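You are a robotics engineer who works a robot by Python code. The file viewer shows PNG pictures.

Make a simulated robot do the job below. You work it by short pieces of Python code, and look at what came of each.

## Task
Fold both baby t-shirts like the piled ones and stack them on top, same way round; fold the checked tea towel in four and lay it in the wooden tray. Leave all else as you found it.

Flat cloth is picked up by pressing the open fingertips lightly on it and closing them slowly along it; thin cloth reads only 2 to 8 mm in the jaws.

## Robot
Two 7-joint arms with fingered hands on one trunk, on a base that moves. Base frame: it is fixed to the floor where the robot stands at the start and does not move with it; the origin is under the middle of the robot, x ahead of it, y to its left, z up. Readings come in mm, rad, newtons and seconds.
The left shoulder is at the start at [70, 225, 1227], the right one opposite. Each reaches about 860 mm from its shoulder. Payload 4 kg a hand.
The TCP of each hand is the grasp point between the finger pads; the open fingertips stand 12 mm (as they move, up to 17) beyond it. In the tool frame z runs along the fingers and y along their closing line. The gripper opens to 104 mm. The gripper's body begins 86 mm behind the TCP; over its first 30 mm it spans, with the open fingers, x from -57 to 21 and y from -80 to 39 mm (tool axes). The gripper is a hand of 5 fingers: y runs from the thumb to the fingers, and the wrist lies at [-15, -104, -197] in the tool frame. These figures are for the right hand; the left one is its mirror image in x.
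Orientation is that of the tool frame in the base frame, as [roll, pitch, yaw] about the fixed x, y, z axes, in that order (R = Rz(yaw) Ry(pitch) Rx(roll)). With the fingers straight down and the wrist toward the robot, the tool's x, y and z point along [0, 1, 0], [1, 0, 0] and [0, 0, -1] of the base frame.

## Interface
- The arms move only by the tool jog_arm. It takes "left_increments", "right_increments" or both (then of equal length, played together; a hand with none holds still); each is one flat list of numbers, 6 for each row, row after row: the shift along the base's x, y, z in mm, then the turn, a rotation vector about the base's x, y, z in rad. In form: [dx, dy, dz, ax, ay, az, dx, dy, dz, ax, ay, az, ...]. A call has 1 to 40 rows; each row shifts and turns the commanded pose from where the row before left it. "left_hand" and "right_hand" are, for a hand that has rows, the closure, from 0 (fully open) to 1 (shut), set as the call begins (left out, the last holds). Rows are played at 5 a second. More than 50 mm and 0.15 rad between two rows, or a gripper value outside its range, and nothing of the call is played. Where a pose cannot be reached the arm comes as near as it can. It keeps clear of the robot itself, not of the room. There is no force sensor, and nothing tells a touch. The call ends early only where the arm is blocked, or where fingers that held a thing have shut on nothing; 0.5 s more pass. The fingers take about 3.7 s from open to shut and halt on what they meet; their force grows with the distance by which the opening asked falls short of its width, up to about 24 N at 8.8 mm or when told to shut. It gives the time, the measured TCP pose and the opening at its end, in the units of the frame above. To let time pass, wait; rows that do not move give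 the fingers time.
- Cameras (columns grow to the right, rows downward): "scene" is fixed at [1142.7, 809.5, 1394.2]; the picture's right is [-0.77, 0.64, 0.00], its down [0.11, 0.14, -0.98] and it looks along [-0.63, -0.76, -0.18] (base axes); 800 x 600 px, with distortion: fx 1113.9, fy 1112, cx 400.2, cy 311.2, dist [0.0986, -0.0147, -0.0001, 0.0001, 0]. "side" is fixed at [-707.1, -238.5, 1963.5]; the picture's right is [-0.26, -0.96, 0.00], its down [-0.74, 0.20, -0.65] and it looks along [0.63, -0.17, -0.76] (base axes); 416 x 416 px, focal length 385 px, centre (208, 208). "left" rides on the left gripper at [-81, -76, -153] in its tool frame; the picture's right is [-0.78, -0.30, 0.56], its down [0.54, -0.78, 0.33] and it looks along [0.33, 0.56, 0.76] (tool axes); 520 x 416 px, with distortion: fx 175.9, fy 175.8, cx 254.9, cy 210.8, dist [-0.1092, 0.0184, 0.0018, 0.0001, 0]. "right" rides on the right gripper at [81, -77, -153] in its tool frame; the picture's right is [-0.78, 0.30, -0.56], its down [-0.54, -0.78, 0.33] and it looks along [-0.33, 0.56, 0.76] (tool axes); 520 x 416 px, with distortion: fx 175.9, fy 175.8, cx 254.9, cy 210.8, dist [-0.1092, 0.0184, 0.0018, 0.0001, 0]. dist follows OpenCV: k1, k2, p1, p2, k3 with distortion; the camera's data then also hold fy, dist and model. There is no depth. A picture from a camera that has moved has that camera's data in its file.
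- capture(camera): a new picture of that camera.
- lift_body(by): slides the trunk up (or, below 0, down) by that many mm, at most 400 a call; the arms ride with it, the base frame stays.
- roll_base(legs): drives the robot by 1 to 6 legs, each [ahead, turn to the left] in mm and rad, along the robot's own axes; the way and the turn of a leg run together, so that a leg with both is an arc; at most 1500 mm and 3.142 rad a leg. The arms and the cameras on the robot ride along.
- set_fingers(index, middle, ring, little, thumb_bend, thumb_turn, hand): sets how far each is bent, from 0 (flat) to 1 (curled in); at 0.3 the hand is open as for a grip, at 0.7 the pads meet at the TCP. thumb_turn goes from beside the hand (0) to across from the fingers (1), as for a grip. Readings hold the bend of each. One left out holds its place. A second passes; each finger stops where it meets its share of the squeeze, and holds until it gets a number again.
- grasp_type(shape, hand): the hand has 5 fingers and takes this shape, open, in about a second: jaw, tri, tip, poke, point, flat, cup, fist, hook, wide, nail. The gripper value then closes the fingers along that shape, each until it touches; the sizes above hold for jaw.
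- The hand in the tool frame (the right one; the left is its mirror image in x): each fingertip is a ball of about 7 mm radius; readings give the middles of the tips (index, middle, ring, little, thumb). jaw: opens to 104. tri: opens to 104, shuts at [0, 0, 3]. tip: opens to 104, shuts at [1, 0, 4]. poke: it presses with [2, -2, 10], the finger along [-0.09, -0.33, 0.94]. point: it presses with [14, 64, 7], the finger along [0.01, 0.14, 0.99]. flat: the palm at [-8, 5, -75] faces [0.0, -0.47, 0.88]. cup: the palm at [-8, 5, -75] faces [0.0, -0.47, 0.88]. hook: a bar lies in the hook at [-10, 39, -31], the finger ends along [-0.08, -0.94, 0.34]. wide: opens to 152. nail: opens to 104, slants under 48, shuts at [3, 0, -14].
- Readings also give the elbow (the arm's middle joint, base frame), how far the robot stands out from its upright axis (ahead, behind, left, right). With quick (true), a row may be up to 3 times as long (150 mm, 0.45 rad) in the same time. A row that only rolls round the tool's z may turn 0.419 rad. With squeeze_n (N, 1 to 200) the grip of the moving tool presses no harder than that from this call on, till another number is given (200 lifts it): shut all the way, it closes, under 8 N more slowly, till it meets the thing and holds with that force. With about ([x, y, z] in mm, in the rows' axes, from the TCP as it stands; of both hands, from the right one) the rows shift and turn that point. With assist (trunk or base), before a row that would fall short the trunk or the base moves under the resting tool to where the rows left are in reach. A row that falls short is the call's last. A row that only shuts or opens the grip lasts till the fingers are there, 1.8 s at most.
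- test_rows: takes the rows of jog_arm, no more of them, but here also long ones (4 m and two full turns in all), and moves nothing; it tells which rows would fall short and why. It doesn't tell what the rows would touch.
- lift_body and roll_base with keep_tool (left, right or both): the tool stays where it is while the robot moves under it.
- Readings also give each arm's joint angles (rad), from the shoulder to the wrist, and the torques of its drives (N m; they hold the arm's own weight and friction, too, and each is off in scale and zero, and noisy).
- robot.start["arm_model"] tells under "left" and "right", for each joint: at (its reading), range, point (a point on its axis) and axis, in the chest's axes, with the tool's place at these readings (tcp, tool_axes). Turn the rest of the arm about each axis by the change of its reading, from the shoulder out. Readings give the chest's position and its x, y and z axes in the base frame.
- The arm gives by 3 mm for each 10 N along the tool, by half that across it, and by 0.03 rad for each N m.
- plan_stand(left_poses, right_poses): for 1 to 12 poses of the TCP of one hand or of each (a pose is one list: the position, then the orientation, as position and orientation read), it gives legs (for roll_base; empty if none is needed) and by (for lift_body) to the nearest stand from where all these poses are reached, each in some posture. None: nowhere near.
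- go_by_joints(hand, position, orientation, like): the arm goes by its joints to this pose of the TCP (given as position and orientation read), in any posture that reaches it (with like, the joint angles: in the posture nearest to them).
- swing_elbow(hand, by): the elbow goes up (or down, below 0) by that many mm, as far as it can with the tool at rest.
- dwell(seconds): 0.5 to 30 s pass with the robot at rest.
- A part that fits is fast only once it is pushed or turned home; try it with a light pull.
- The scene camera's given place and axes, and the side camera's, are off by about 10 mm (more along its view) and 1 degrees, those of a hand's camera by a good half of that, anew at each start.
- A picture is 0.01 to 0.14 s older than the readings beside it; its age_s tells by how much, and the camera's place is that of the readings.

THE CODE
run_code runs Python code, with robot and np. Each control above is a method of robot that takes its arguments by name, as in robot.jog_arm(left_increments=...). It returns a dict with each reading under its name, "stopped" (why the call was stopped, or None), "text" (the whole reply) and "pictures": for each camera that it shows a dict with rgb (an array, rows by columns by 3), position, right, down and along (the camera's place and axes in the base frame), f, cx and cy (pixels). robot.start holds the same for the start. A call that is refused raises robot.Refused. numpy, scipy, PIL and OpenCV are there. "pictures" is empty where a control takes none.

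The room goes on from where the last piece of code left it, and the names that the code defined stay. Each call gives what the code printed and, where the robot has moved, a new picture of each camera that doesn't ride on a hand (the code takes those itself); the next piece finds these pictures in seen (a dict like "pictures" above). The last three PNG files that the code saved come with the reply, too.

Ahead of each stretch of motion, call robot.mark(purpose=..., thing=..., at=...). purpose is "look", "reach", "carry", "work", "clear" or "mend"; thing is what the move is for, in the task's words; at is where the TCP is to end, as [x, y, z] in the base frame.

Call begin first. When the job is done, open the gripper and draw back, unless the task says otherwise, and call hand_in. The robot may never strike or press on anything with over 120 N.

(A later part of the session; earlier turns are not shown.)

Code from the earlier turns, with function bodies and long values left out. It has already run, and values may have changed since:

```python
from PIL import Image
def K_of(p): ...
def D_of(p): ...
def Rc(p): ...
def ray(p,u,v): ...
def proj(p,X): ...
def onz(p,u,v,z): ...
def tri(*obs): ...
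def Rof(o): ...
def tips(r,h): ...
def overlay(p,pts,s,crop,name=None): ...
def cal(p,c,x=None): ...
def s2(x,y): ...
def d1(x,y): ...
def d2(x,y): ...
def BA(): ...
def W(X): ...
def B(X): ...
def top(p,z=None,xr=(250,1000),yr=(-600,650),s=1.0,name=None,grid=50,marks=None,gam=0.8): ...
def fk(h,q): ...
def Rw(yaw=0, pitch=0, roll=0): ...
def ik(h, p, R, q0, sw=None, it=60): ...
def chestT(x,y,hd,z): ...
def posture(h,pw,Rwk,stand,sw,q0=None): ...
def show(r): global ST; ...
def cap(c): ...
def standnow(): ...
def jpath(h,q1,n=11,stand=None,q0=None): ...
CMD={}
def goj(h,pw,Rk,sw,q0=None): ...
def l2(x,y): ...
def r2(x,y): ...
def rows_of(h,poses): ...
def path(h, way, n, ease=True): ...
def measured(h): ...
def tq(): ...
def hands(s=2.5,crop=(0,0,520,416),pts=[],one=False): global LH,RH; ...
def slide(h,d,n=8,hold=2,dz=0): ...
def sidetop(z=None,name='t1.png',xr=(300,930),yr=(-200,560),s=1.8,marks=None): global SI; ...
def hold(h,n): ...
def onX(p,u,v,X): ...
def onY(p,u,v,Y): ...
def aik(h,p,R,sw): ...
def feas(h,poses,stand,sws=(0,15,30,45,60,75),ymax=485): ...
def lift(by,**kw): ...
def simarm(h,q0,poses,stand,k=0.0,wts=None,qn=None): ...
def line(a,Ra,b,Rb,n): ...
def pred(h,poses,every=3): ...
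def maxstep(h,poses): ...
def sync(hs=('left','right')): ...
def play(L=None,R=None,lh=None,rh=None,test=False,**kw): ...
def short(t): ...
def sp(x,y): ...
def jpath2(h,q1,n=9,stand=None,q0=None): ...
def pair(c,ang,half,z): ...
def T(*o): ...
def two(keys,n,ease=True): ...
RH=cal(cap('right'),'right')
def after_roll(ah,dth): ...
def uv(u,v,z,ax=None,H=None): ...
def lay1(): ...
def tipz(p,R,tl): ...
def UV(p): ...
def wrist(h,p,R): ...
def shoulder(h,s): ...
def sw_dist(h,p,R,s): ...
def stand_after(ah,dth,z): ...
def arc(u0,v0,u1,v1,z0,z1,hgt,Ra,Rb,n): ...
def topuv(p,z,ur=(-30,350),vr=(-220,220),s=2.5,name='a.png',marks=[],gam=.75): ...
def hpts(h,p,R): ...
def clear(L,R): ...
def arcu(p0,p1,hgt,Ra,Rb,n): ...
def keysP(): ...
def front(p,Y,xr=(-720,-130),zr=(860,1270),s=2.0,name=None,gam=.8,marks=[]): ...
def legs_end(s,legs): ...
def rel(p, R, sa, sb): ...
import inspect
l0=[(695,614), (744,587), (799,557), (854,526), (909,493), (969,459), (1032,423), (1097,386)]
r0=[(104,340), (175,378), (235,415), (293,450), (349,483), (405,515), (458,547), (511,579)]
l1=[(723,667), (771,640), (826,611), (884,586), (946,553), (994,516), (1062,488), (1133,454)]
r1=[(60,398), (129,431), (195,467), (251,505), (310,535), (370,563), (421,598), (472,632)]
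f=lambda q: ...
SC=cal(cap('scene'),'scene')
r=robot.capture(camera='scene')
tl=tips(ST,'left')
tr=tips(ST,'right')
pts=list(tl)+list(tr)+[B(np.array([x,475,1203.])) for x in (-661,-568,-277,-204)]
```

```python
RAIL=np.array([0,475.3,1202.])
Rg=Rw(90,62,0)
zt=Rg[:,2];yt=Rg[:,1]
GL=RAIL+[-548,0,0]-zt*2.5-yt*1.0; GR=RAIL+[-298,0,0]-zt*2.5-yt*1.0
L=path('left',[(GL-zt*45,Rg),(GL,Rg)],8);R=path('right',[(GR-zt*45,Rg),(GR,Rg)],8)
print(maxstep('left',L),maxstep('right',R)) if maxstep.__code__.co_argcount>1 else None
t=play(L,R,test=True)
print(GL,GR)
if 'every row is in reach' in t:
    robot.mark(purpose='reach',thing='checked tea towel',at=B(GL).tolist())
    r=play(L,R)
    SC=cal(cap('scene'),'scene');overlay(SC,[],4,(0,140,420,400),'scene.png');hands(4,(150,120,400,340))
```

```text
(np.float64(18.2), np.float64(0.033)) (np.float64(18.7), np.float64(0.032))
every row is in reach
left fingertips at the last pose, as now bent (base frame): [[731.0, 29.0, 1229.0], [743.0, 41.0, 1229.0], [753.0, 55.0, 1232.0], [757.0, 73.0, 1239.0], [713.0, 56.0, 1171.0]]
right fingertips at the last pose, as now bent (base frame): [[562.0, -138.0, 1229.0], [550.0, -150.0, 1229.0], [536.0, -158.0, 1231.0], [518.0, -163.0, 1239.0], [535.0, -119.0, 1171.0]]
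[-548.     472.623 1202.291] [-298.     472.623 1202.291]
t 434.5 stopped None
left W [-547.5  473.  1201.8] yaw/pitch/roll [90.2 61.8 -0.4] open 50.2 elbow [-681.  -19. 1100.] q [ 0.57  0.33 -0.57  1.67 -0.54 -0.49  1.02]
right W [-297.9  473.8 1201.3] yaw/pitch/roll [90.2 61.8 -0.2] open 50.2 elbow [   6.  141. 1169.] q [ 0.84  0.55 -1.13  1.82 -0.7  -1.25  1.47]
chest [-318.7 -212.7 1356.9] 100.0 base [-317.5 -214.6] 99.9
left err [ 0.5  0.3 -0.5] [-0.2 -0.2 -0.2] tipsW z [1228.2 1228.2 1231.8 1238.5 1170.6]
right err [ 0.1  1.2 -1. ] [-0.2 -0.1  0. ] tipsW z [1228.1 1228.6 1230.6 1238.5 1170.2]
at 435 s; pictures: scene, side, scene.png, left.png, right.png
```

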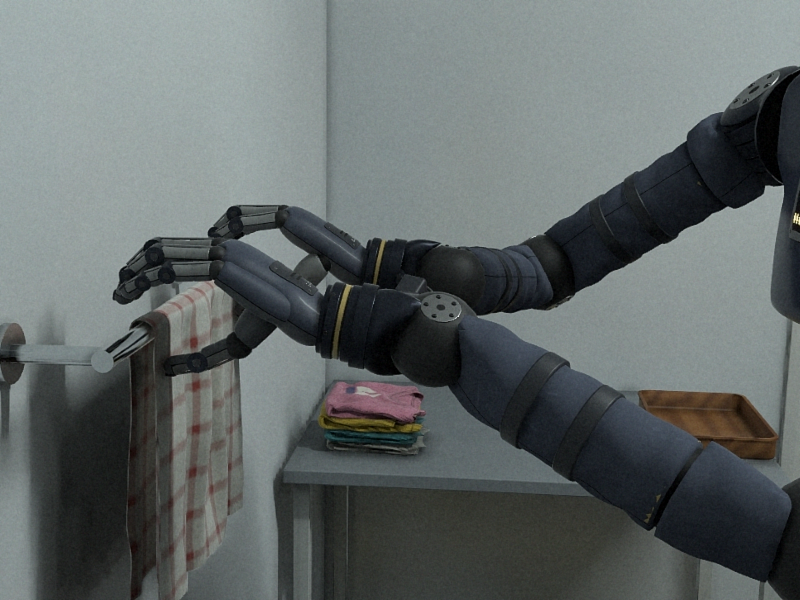

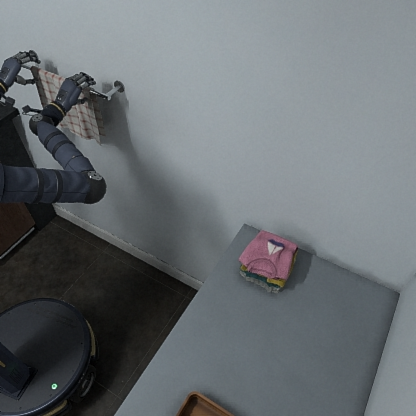

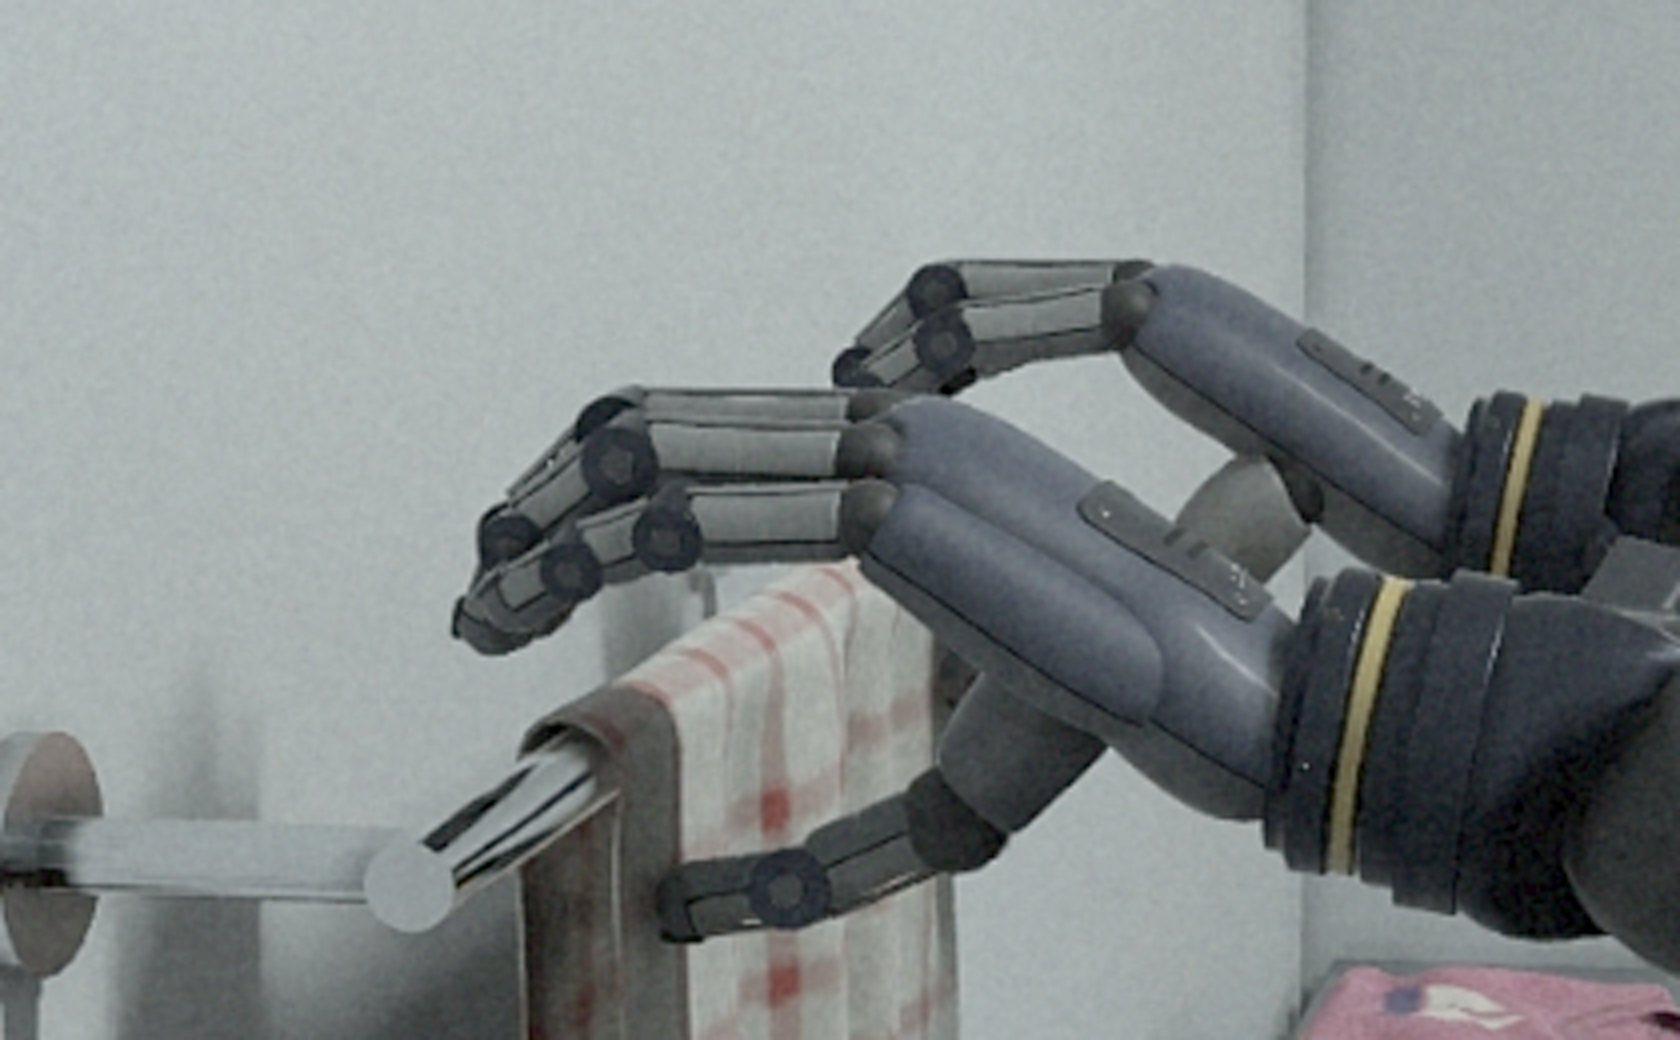

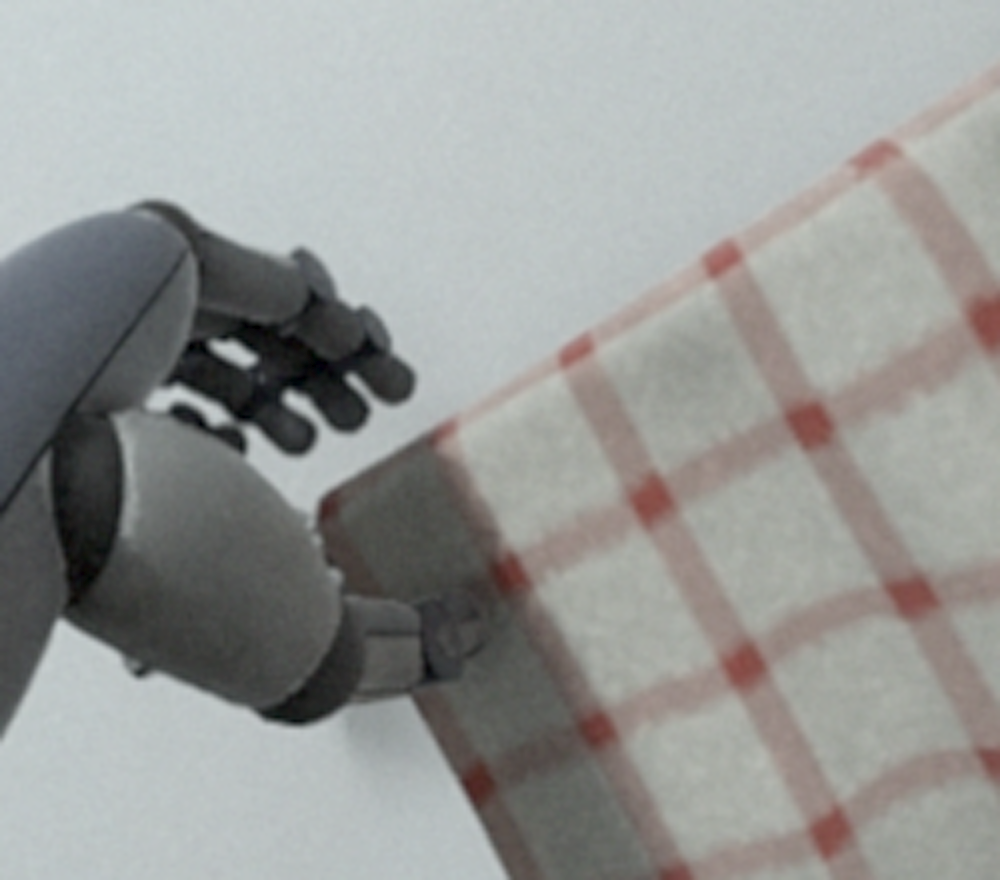

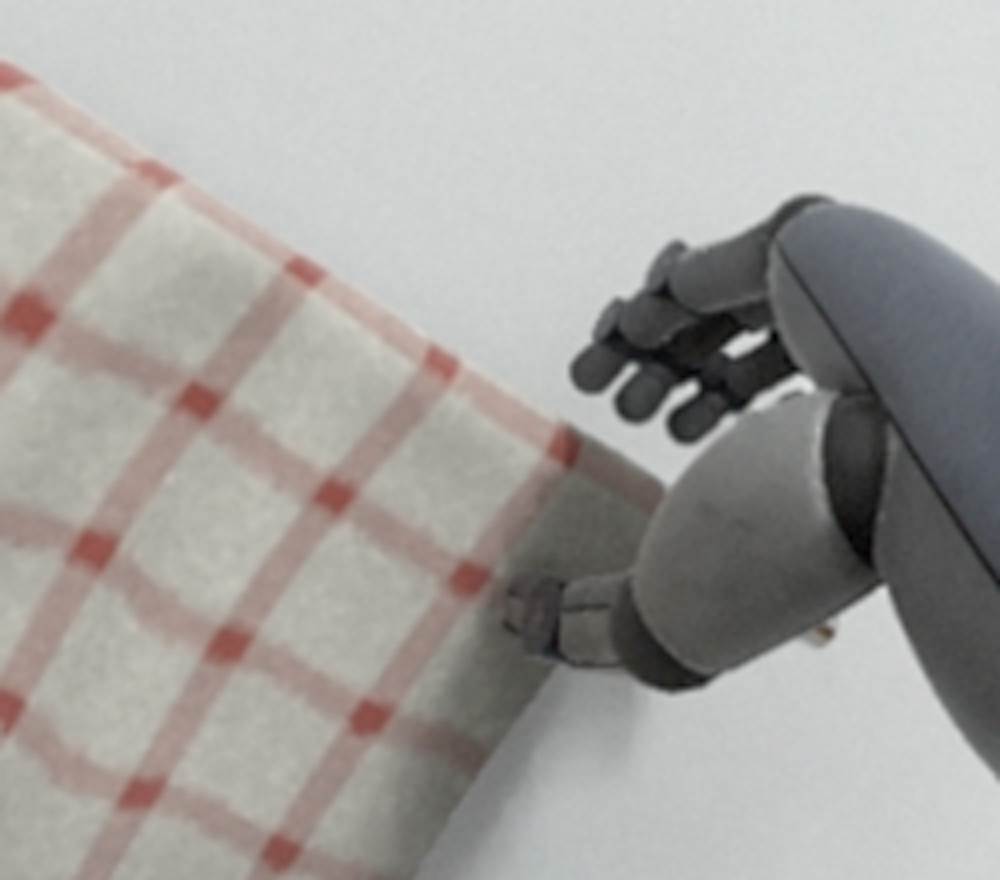

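```python
robot.mark(purpose='reach',thing='checked tea towel',at=B(GL).tolist())
r=play([CMD['left']]*6,[CMD['right']]*6,lh=1,rh=1,squeeze_n=10)
print(r['left_fingertips'],r['right_fingertips'])
SC=cal(cap('scene'),'scene');overlay(SC,[],5,(40,200,320,420),'scene.png');hands(4,(150,120,400,340))
```

```text
t 438.1 stopped None
left W [-547.   470.1 1205.9] yaw/pitch/roll [90.1 62.2 -0.2] open 6.3 elbow [-681.  -19. 1100.] q [ 0.57  0.33 -0.57  1.68 -0.54 -0.49  1.02]
right W [-298.1  471.2 1206.6] yaw/pitch/roll [90.4 62.4 -0.2] open 5.2 elbow [   6.  141. 1170.] q [ 0.84  0.55 -1.13  1.83 -0.71 -1.25  1.46]
chest [-318.7 -215.1 1356.9] 100.0 base [-317.6 -214.6] 99.9
left err [ 1.  -2.5  3.6] [ 0.2 -0.1 -0.2] tipsW z [1213.7 1214.5 1212.3 1215.3 1189.2]
right err [-0.1 -1.4  4.3] [ 0.4 -0.1  0.1] tipsW z [1214.2 1214.6 1213.1 1216.7 1188.3]
[[-6.1, 11.9, 5.9], [12.1, 12.3, 4.9], [26.8, 8.0, 1.4], [42.4, 4.3, -12.2], [-0.1, -16.8, 4.0]] [[6.7, 11.7, 5.9], [-11.2, 11.7, 5.1], [-27.9, 7.8, 1.1], [-42.1, 4.3, -13.4], [-0.4, -18.6, 3.9]]
at 438 s; pictures: scene, side, scene.png, left.png, right.png
```

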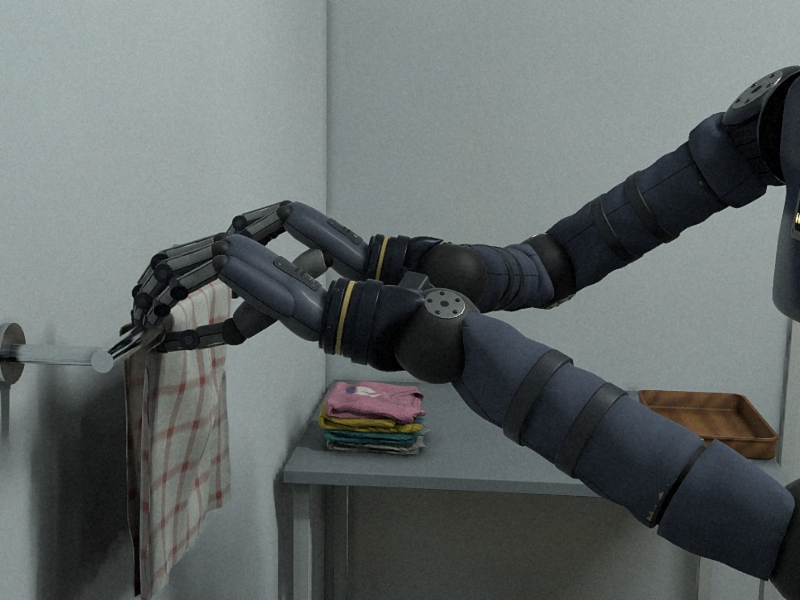

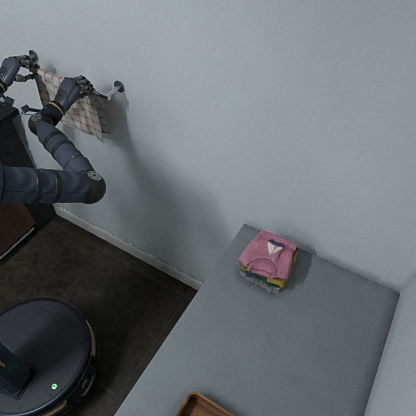

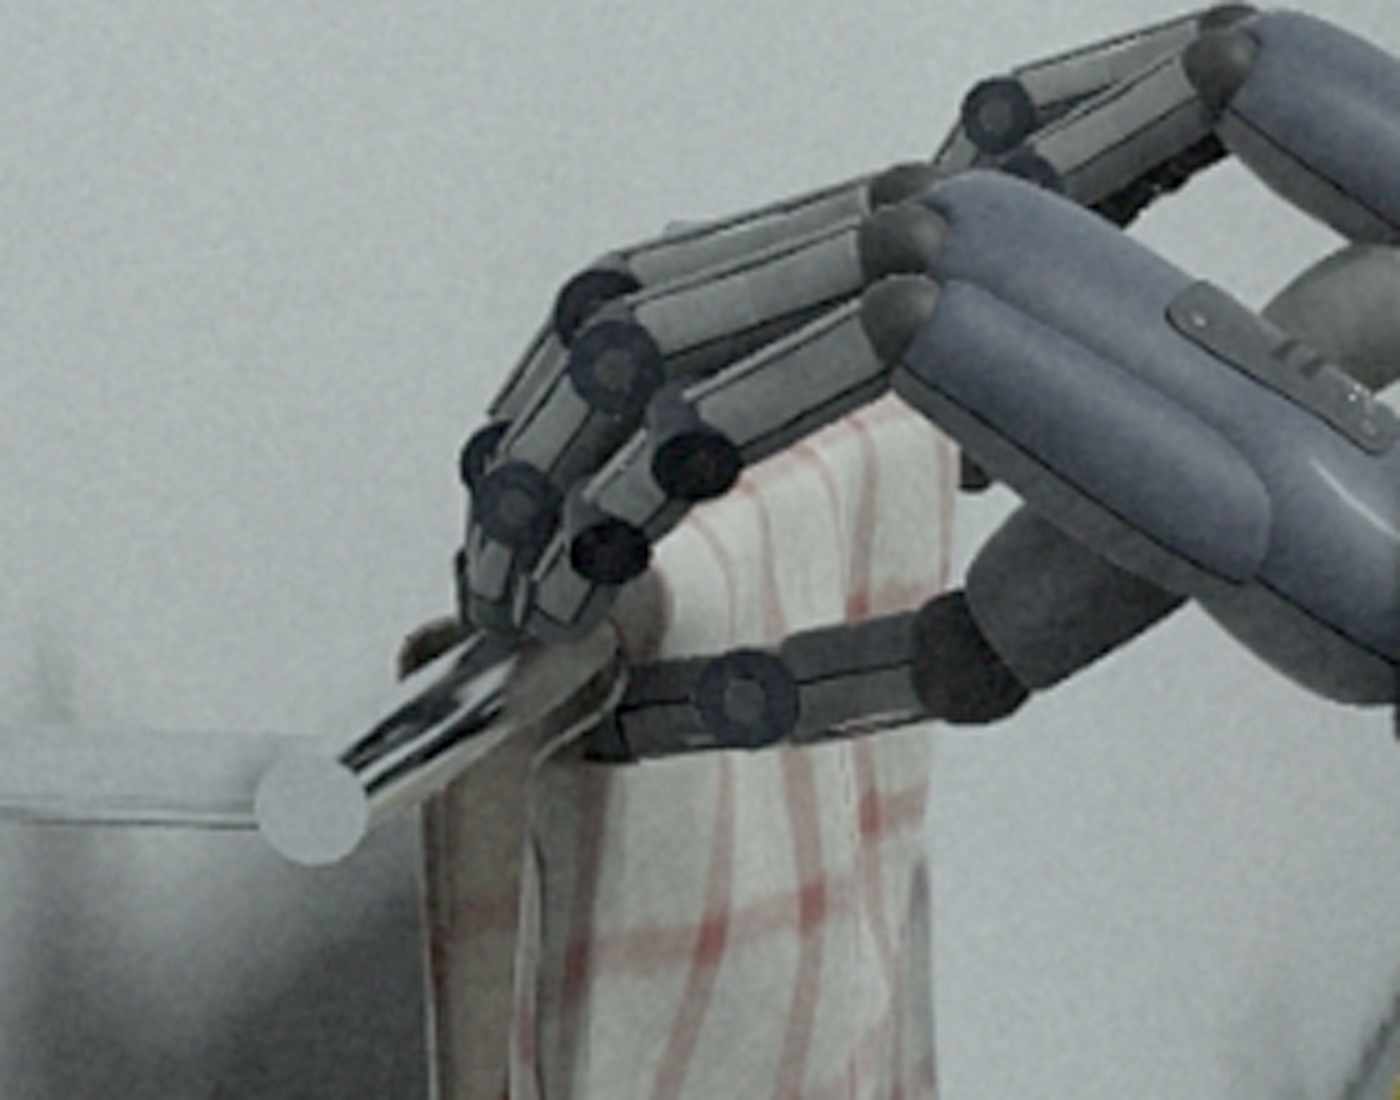

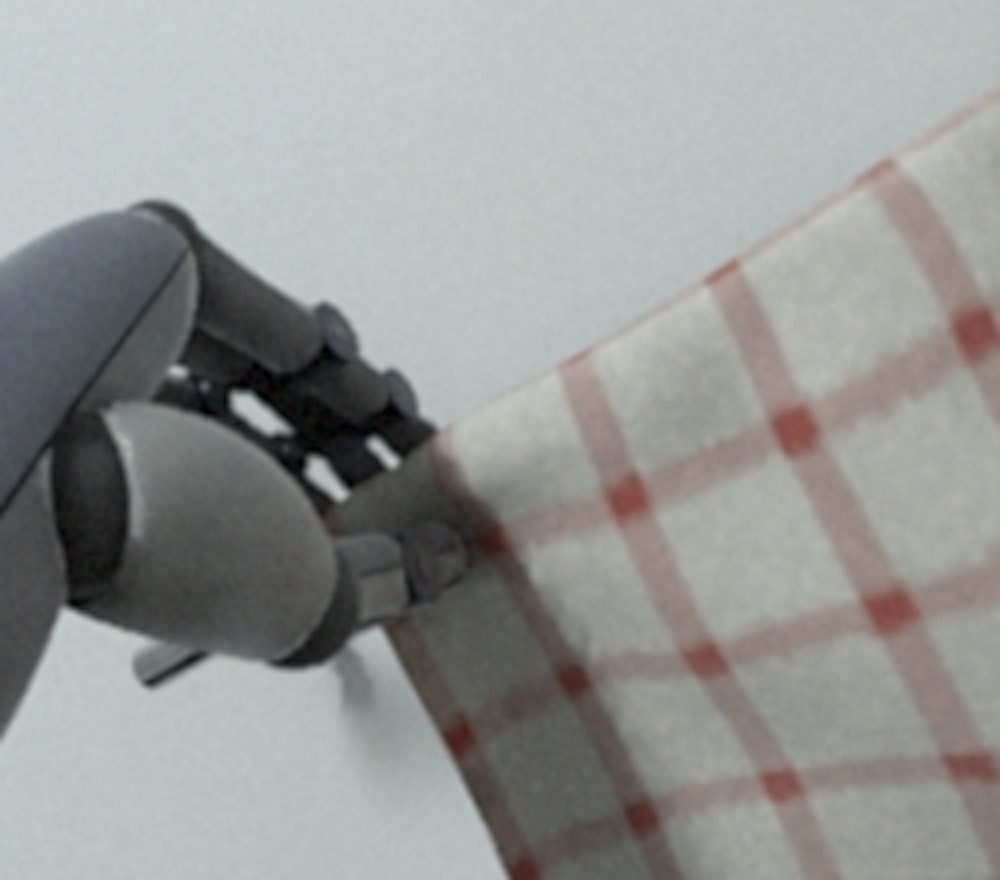

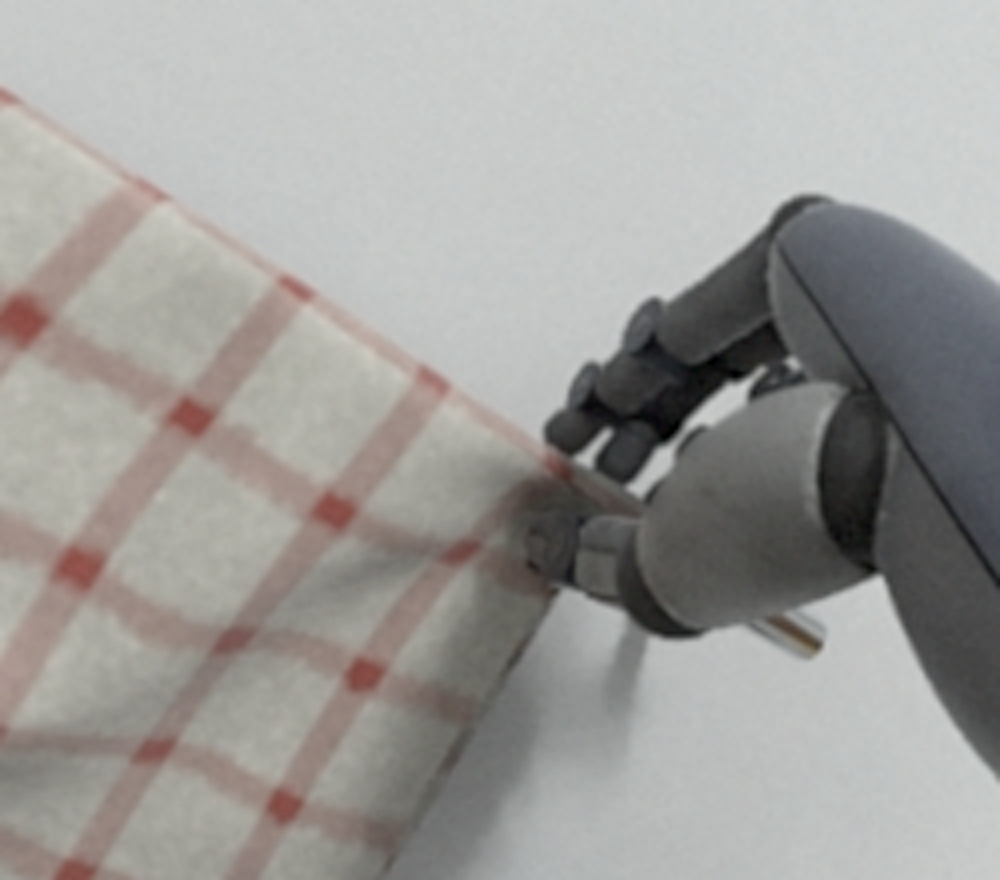

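```python
d=[3,6,8,9.5,11,12.5,14,15.5,17,18.5,20,21]
L=[(GL-zt*k+yt*min(k/6,1)*1.0,Rg) for k in d];R=[(GR-zt*k+yt*min(k/6,1)*1.0,Rg) for k in d]
robot.mark(purpose='work',thing='checked tea towel',at=B(L[-1][0]).tolist())
r=play(L,R,lh=1,rh=1)
print(r['left_fingertips'],r['right_fingertips'])
SC=cal(cap('scene'),'scene');overlay(SC,[],5,(40,200,320,420),'scene.png');hands(4,(150,120,400,340))
```

```text
t 441.0 stopped None
left W [-548.1  455.1 1212.9] yaw/pitch/roll [90.3 61.8 -0.4] open 0.2 elbow [-691.  -27. 1101.] q [ 0.55  0.37 -0.58  1.76 -0.49 -0.55  0.99]
right W [-298.   455.6 1213. ] yaw/pitch/roll [90.1 61.9 -0.1] open 1.3 elbow [  10.  139. 1168.] q [ 0.83  0.56 -1.12  1.9  -0.7  -1.29  1.42]
chest [-318.8 -213.1 1356.9] 100.0 base [-317.5 -214.6] 99.9
left err [-0.1  0.5 -0.1] [-0.2 -0.2 -0. ] tipsW z [1215.1 1216.6 1217.5 1219.8 1203.2]
right err [-0.   1.1 -0. ] [-0.1 -0.1  0. ] tipsW z [1216.3 1217.4 1216.3 1220.8 1204.3]
[[-6.5, 4.9, 4.5], [11.1, 5.9, 3.0], [27.1, 5.0, -0.6], [43.4, 1.8, -11.6], [-1.0, -9.3, 3.2]] [[6.7, 6.5, 5.2], [-10.7, 7.0, 3.7], [-28.1, 3.1, -1.2], [-42.3, 1.7, -13.3], [1.0, -9.0, 1.7]]
at 442 s; pictures: scene, side, scene.png, left.png, right.png
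```

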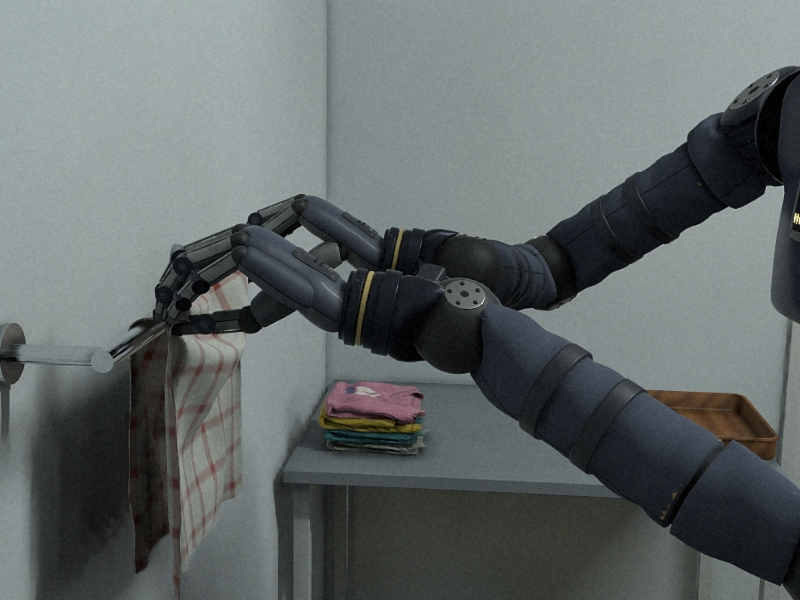

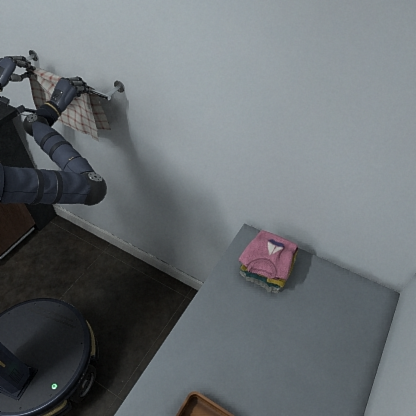

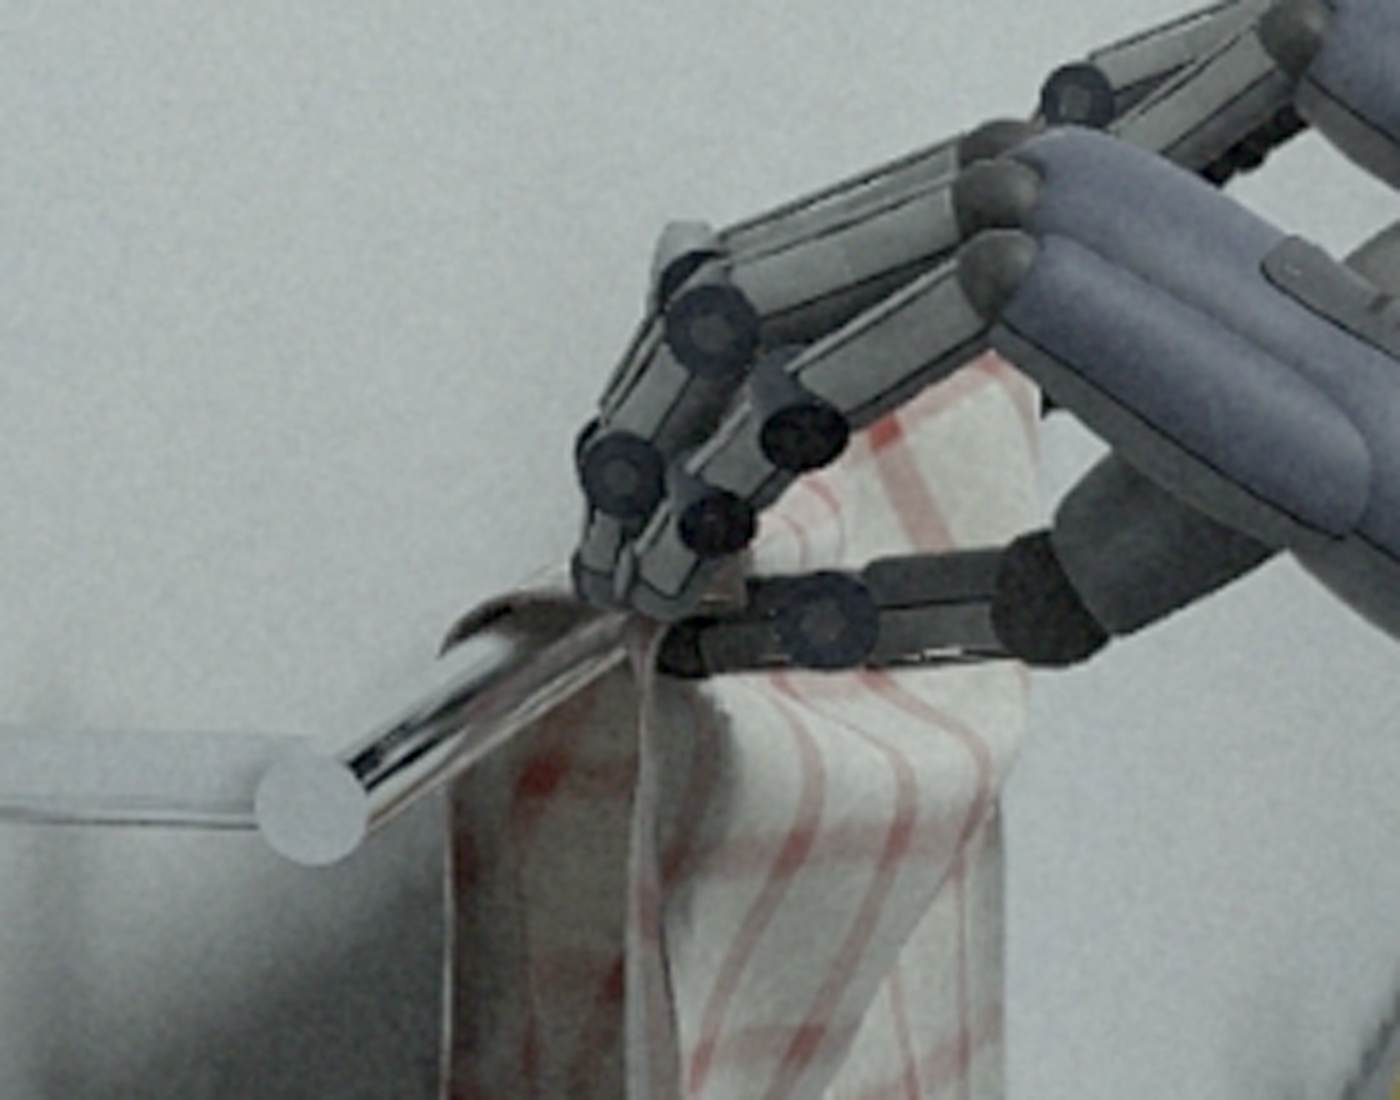

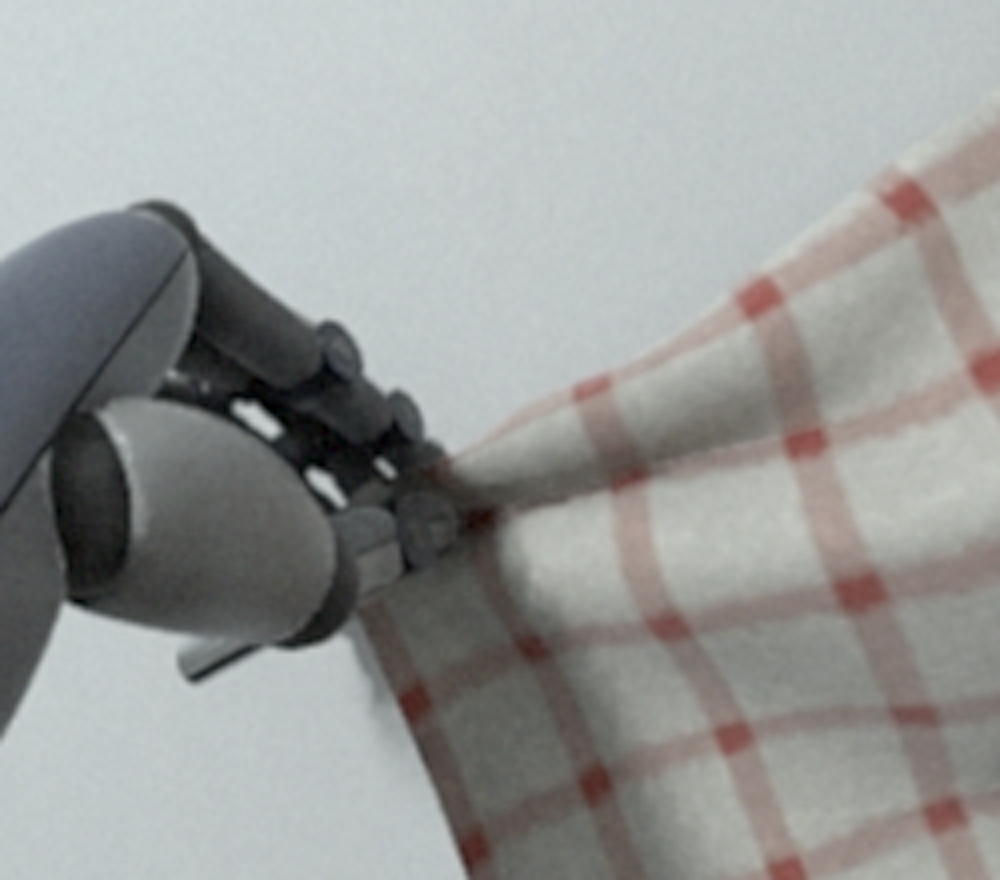

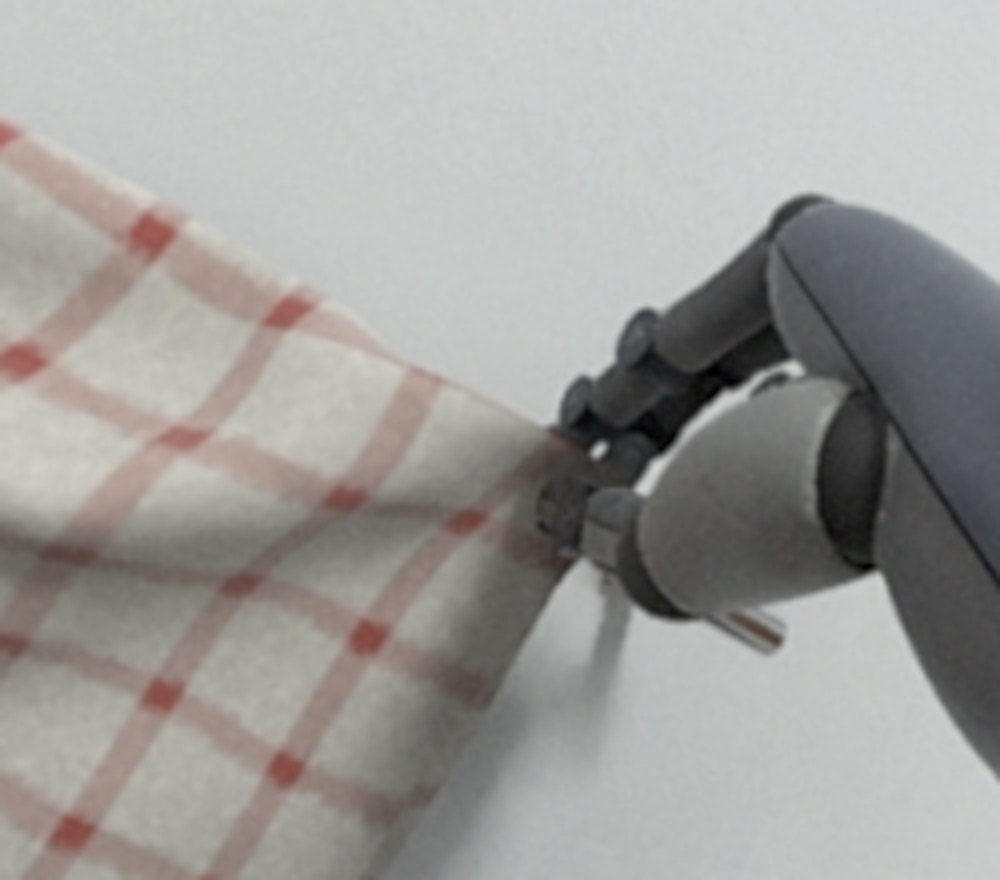

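```python
L=path('left',[((-549,440,1262),Rw(90,58,0))],5);R=path('right',[((-297,440,1262),Rw(90,58,0))],5)
t=play(L,R,test=True)
robot.mark(purpose='carry',thing='checked tea towel',at=B(L[-1][0]).tolist())
r=play(L,R,lh=1,rh=1,squeeze_n=200)
print(r['left_fingertips'],r['right_fingertips'])
SC=cal(cap('scene'),'scene');overlay(SC,[],3,(40,130,400,600),'scene.png');hands(2.5)
```

```text
every row is in reach
left fingertips at the last pose, as now bent (base frame): [[701.0, 61.0, 1263.0], [712.0, 74.0, 1265.0], [721.0, 88.0, 1266.0], [725.0, 107.0, 1270.0], [698.0, 71.0, 1252.0]]
right fingertips at the last pose, as now bent (base frame): [[531.0, -106.0, 1264.0], [518.0, -119.0, 1265.0], [501.0, -126.0, 1265.0], [484.0, -128.0, 1270.0], [520.0, -103.0, 1254.0]]
t 444.0 stopped None
left W [-548.6  440.6 1261.6] yaw/pitch/roll [89.5 57.9  0.6] open 0.0 elbow [-725.   -7. 1137.] q [ 0.69  0.47 -0.65  1.88 -0.24 -0.77  0.9 ]
right W [-297.   440.2 1261.4] yaw/pitch/roll [90.2 57.9 -0.2] open 0.0 elbow [   7.  151. 1185.] q [ 0.9   0.56 -1.04  2.02 -0.5  -1.39  1.25]
chest [-319.  -213.  1357.3] 100.0 base [-317.5 -214.6] 99.9
left err [ 0.4  0.6 -0.4] [-0.1  0.3  0. ] tipsW z [1264.4 1263.9 1262.2 1269.5 1253.3]
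right err [-0.   0.2 -0.6] [-0.1 -0.1  0. ] tipsW z [1263.6 1263.5 1260.9 1270.  1257.1]
[[-4.4, 6.5, 5.1], [11.1, 5.1, 3.9], [26.9, 0.0, -0.9], [43.4, 1.8, -11.6], [0.3, -8.1, 2.7]] [[6.4, 5.5, 4.6], [-11.4, 4.3, 3.0], [-26.6, -1.1, -0.8], [-42.3, 1.7, -13.3], [-0.8, -4.4, 1.1]]
at 445 s; pictures: scene, side, scene.png, left.png, right.png
```

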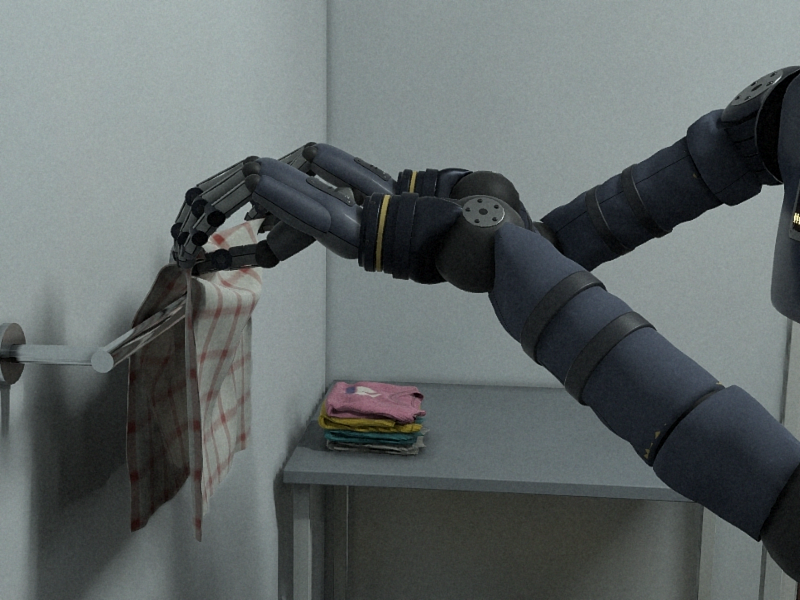

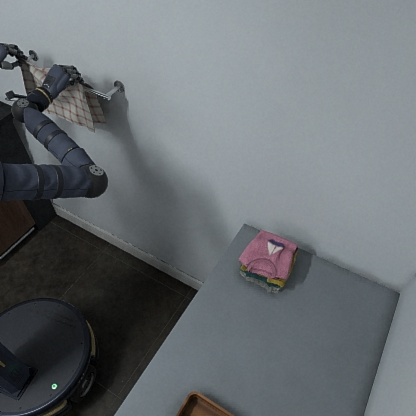

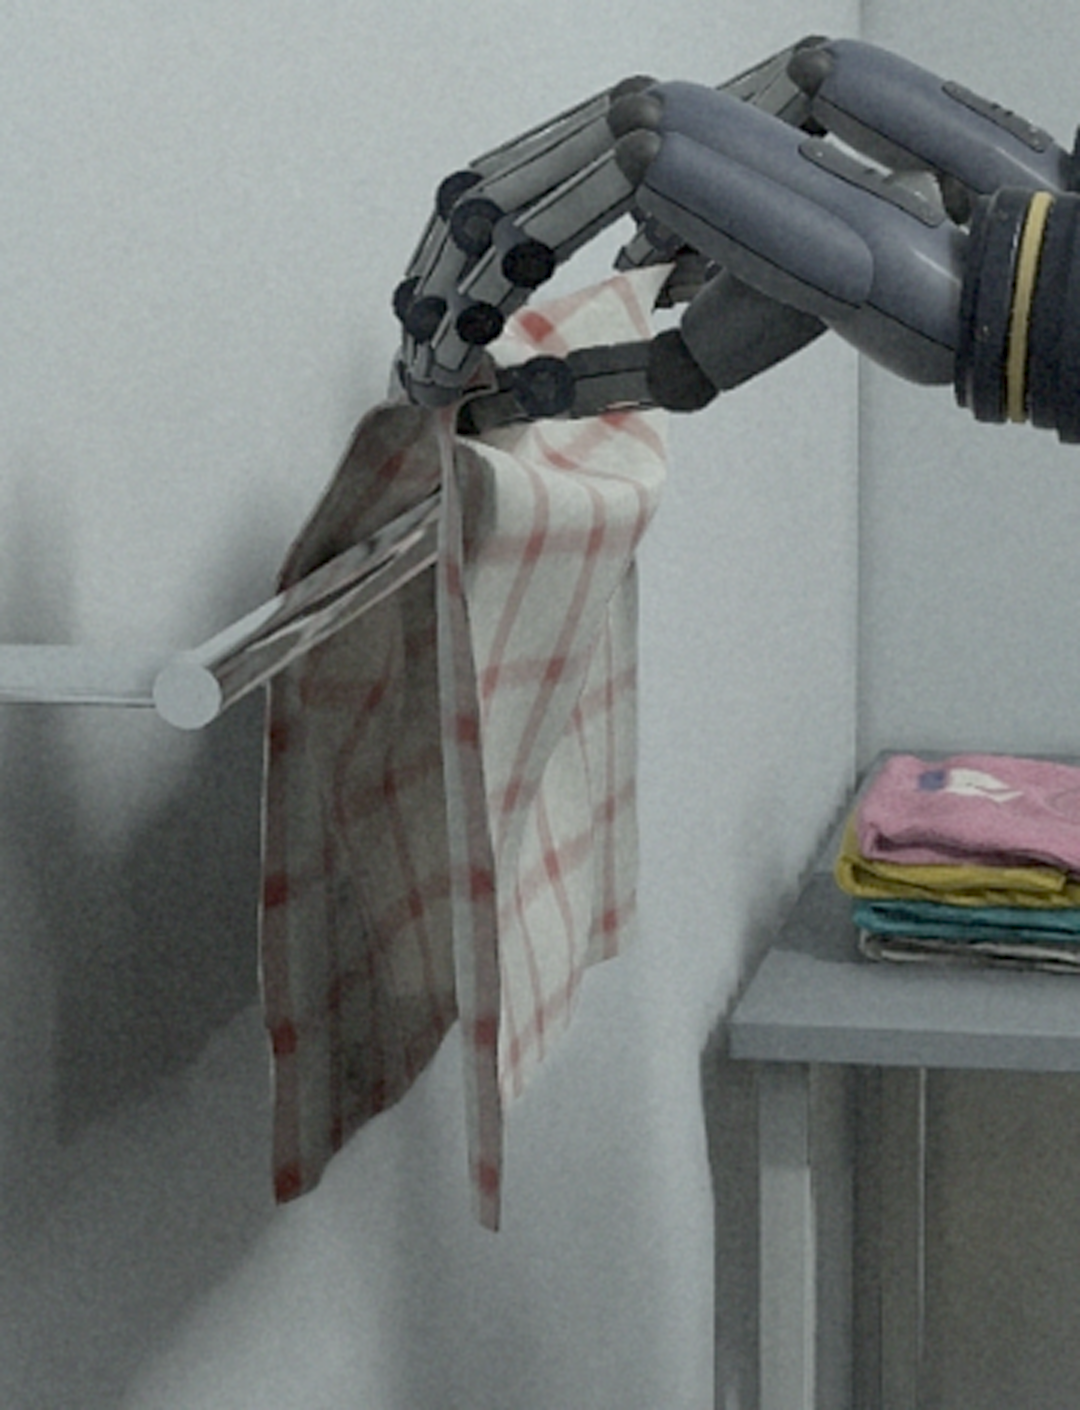

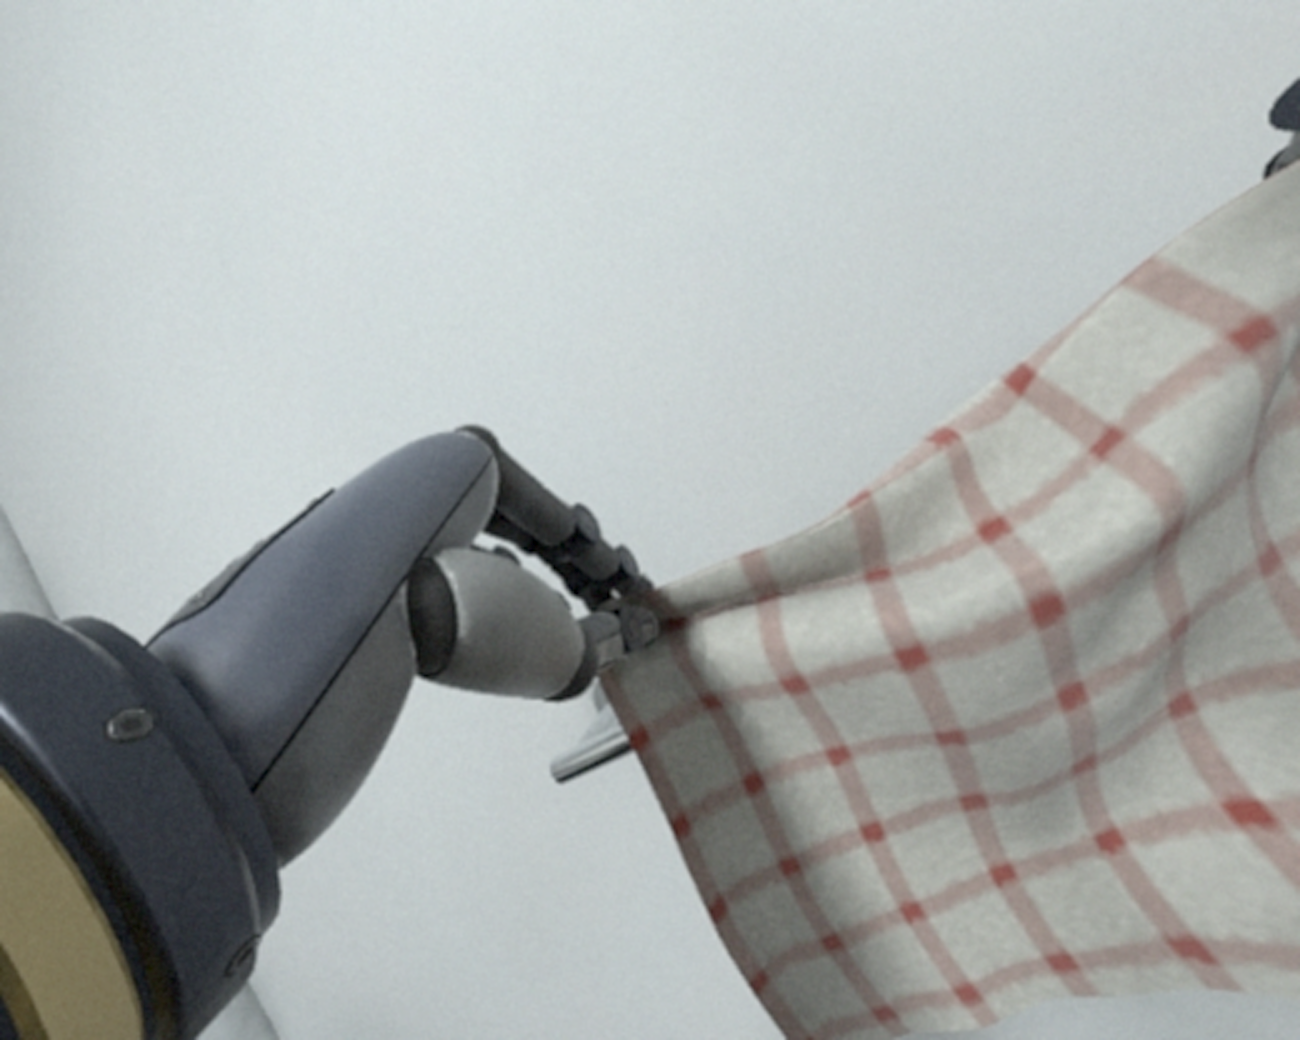

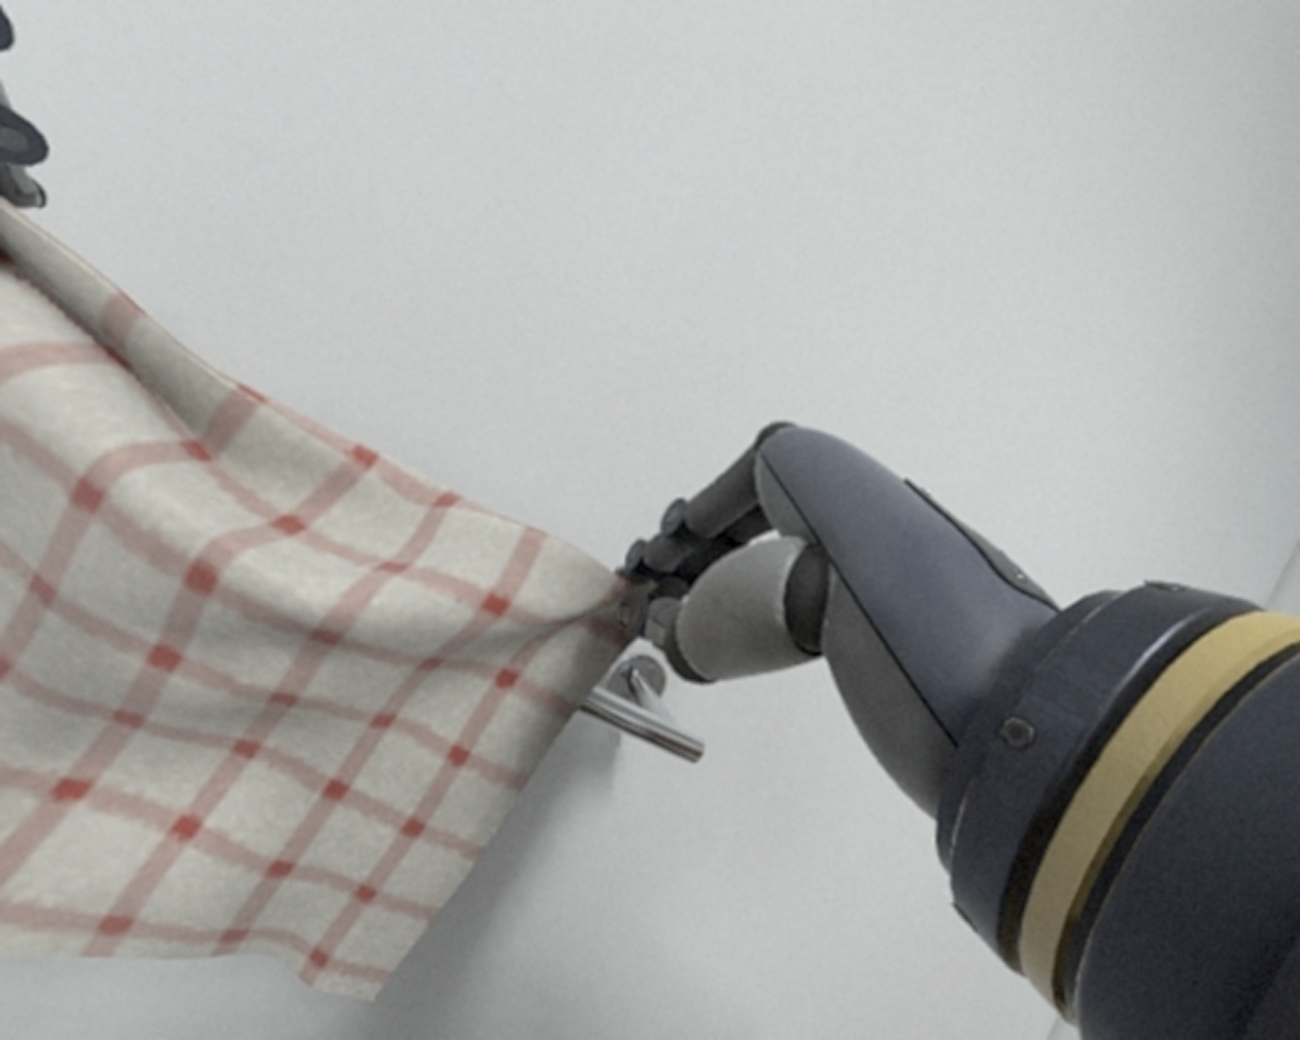

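```python
a=overlay(LH,[],8,(215,205,305,295));b=overlay(RH,[],8,(205,205,295,295))
Image.fromarray(np.hstack([a,b])).save('hands.png')
overlay(SC,[],9,(150,200,290,300),'scene.png')
front(LH,445,(-620,-230),(980,1300),3,'f1.png');
```

```text
at 445 s; pictures: hands.png, scene.png, f1.png
```

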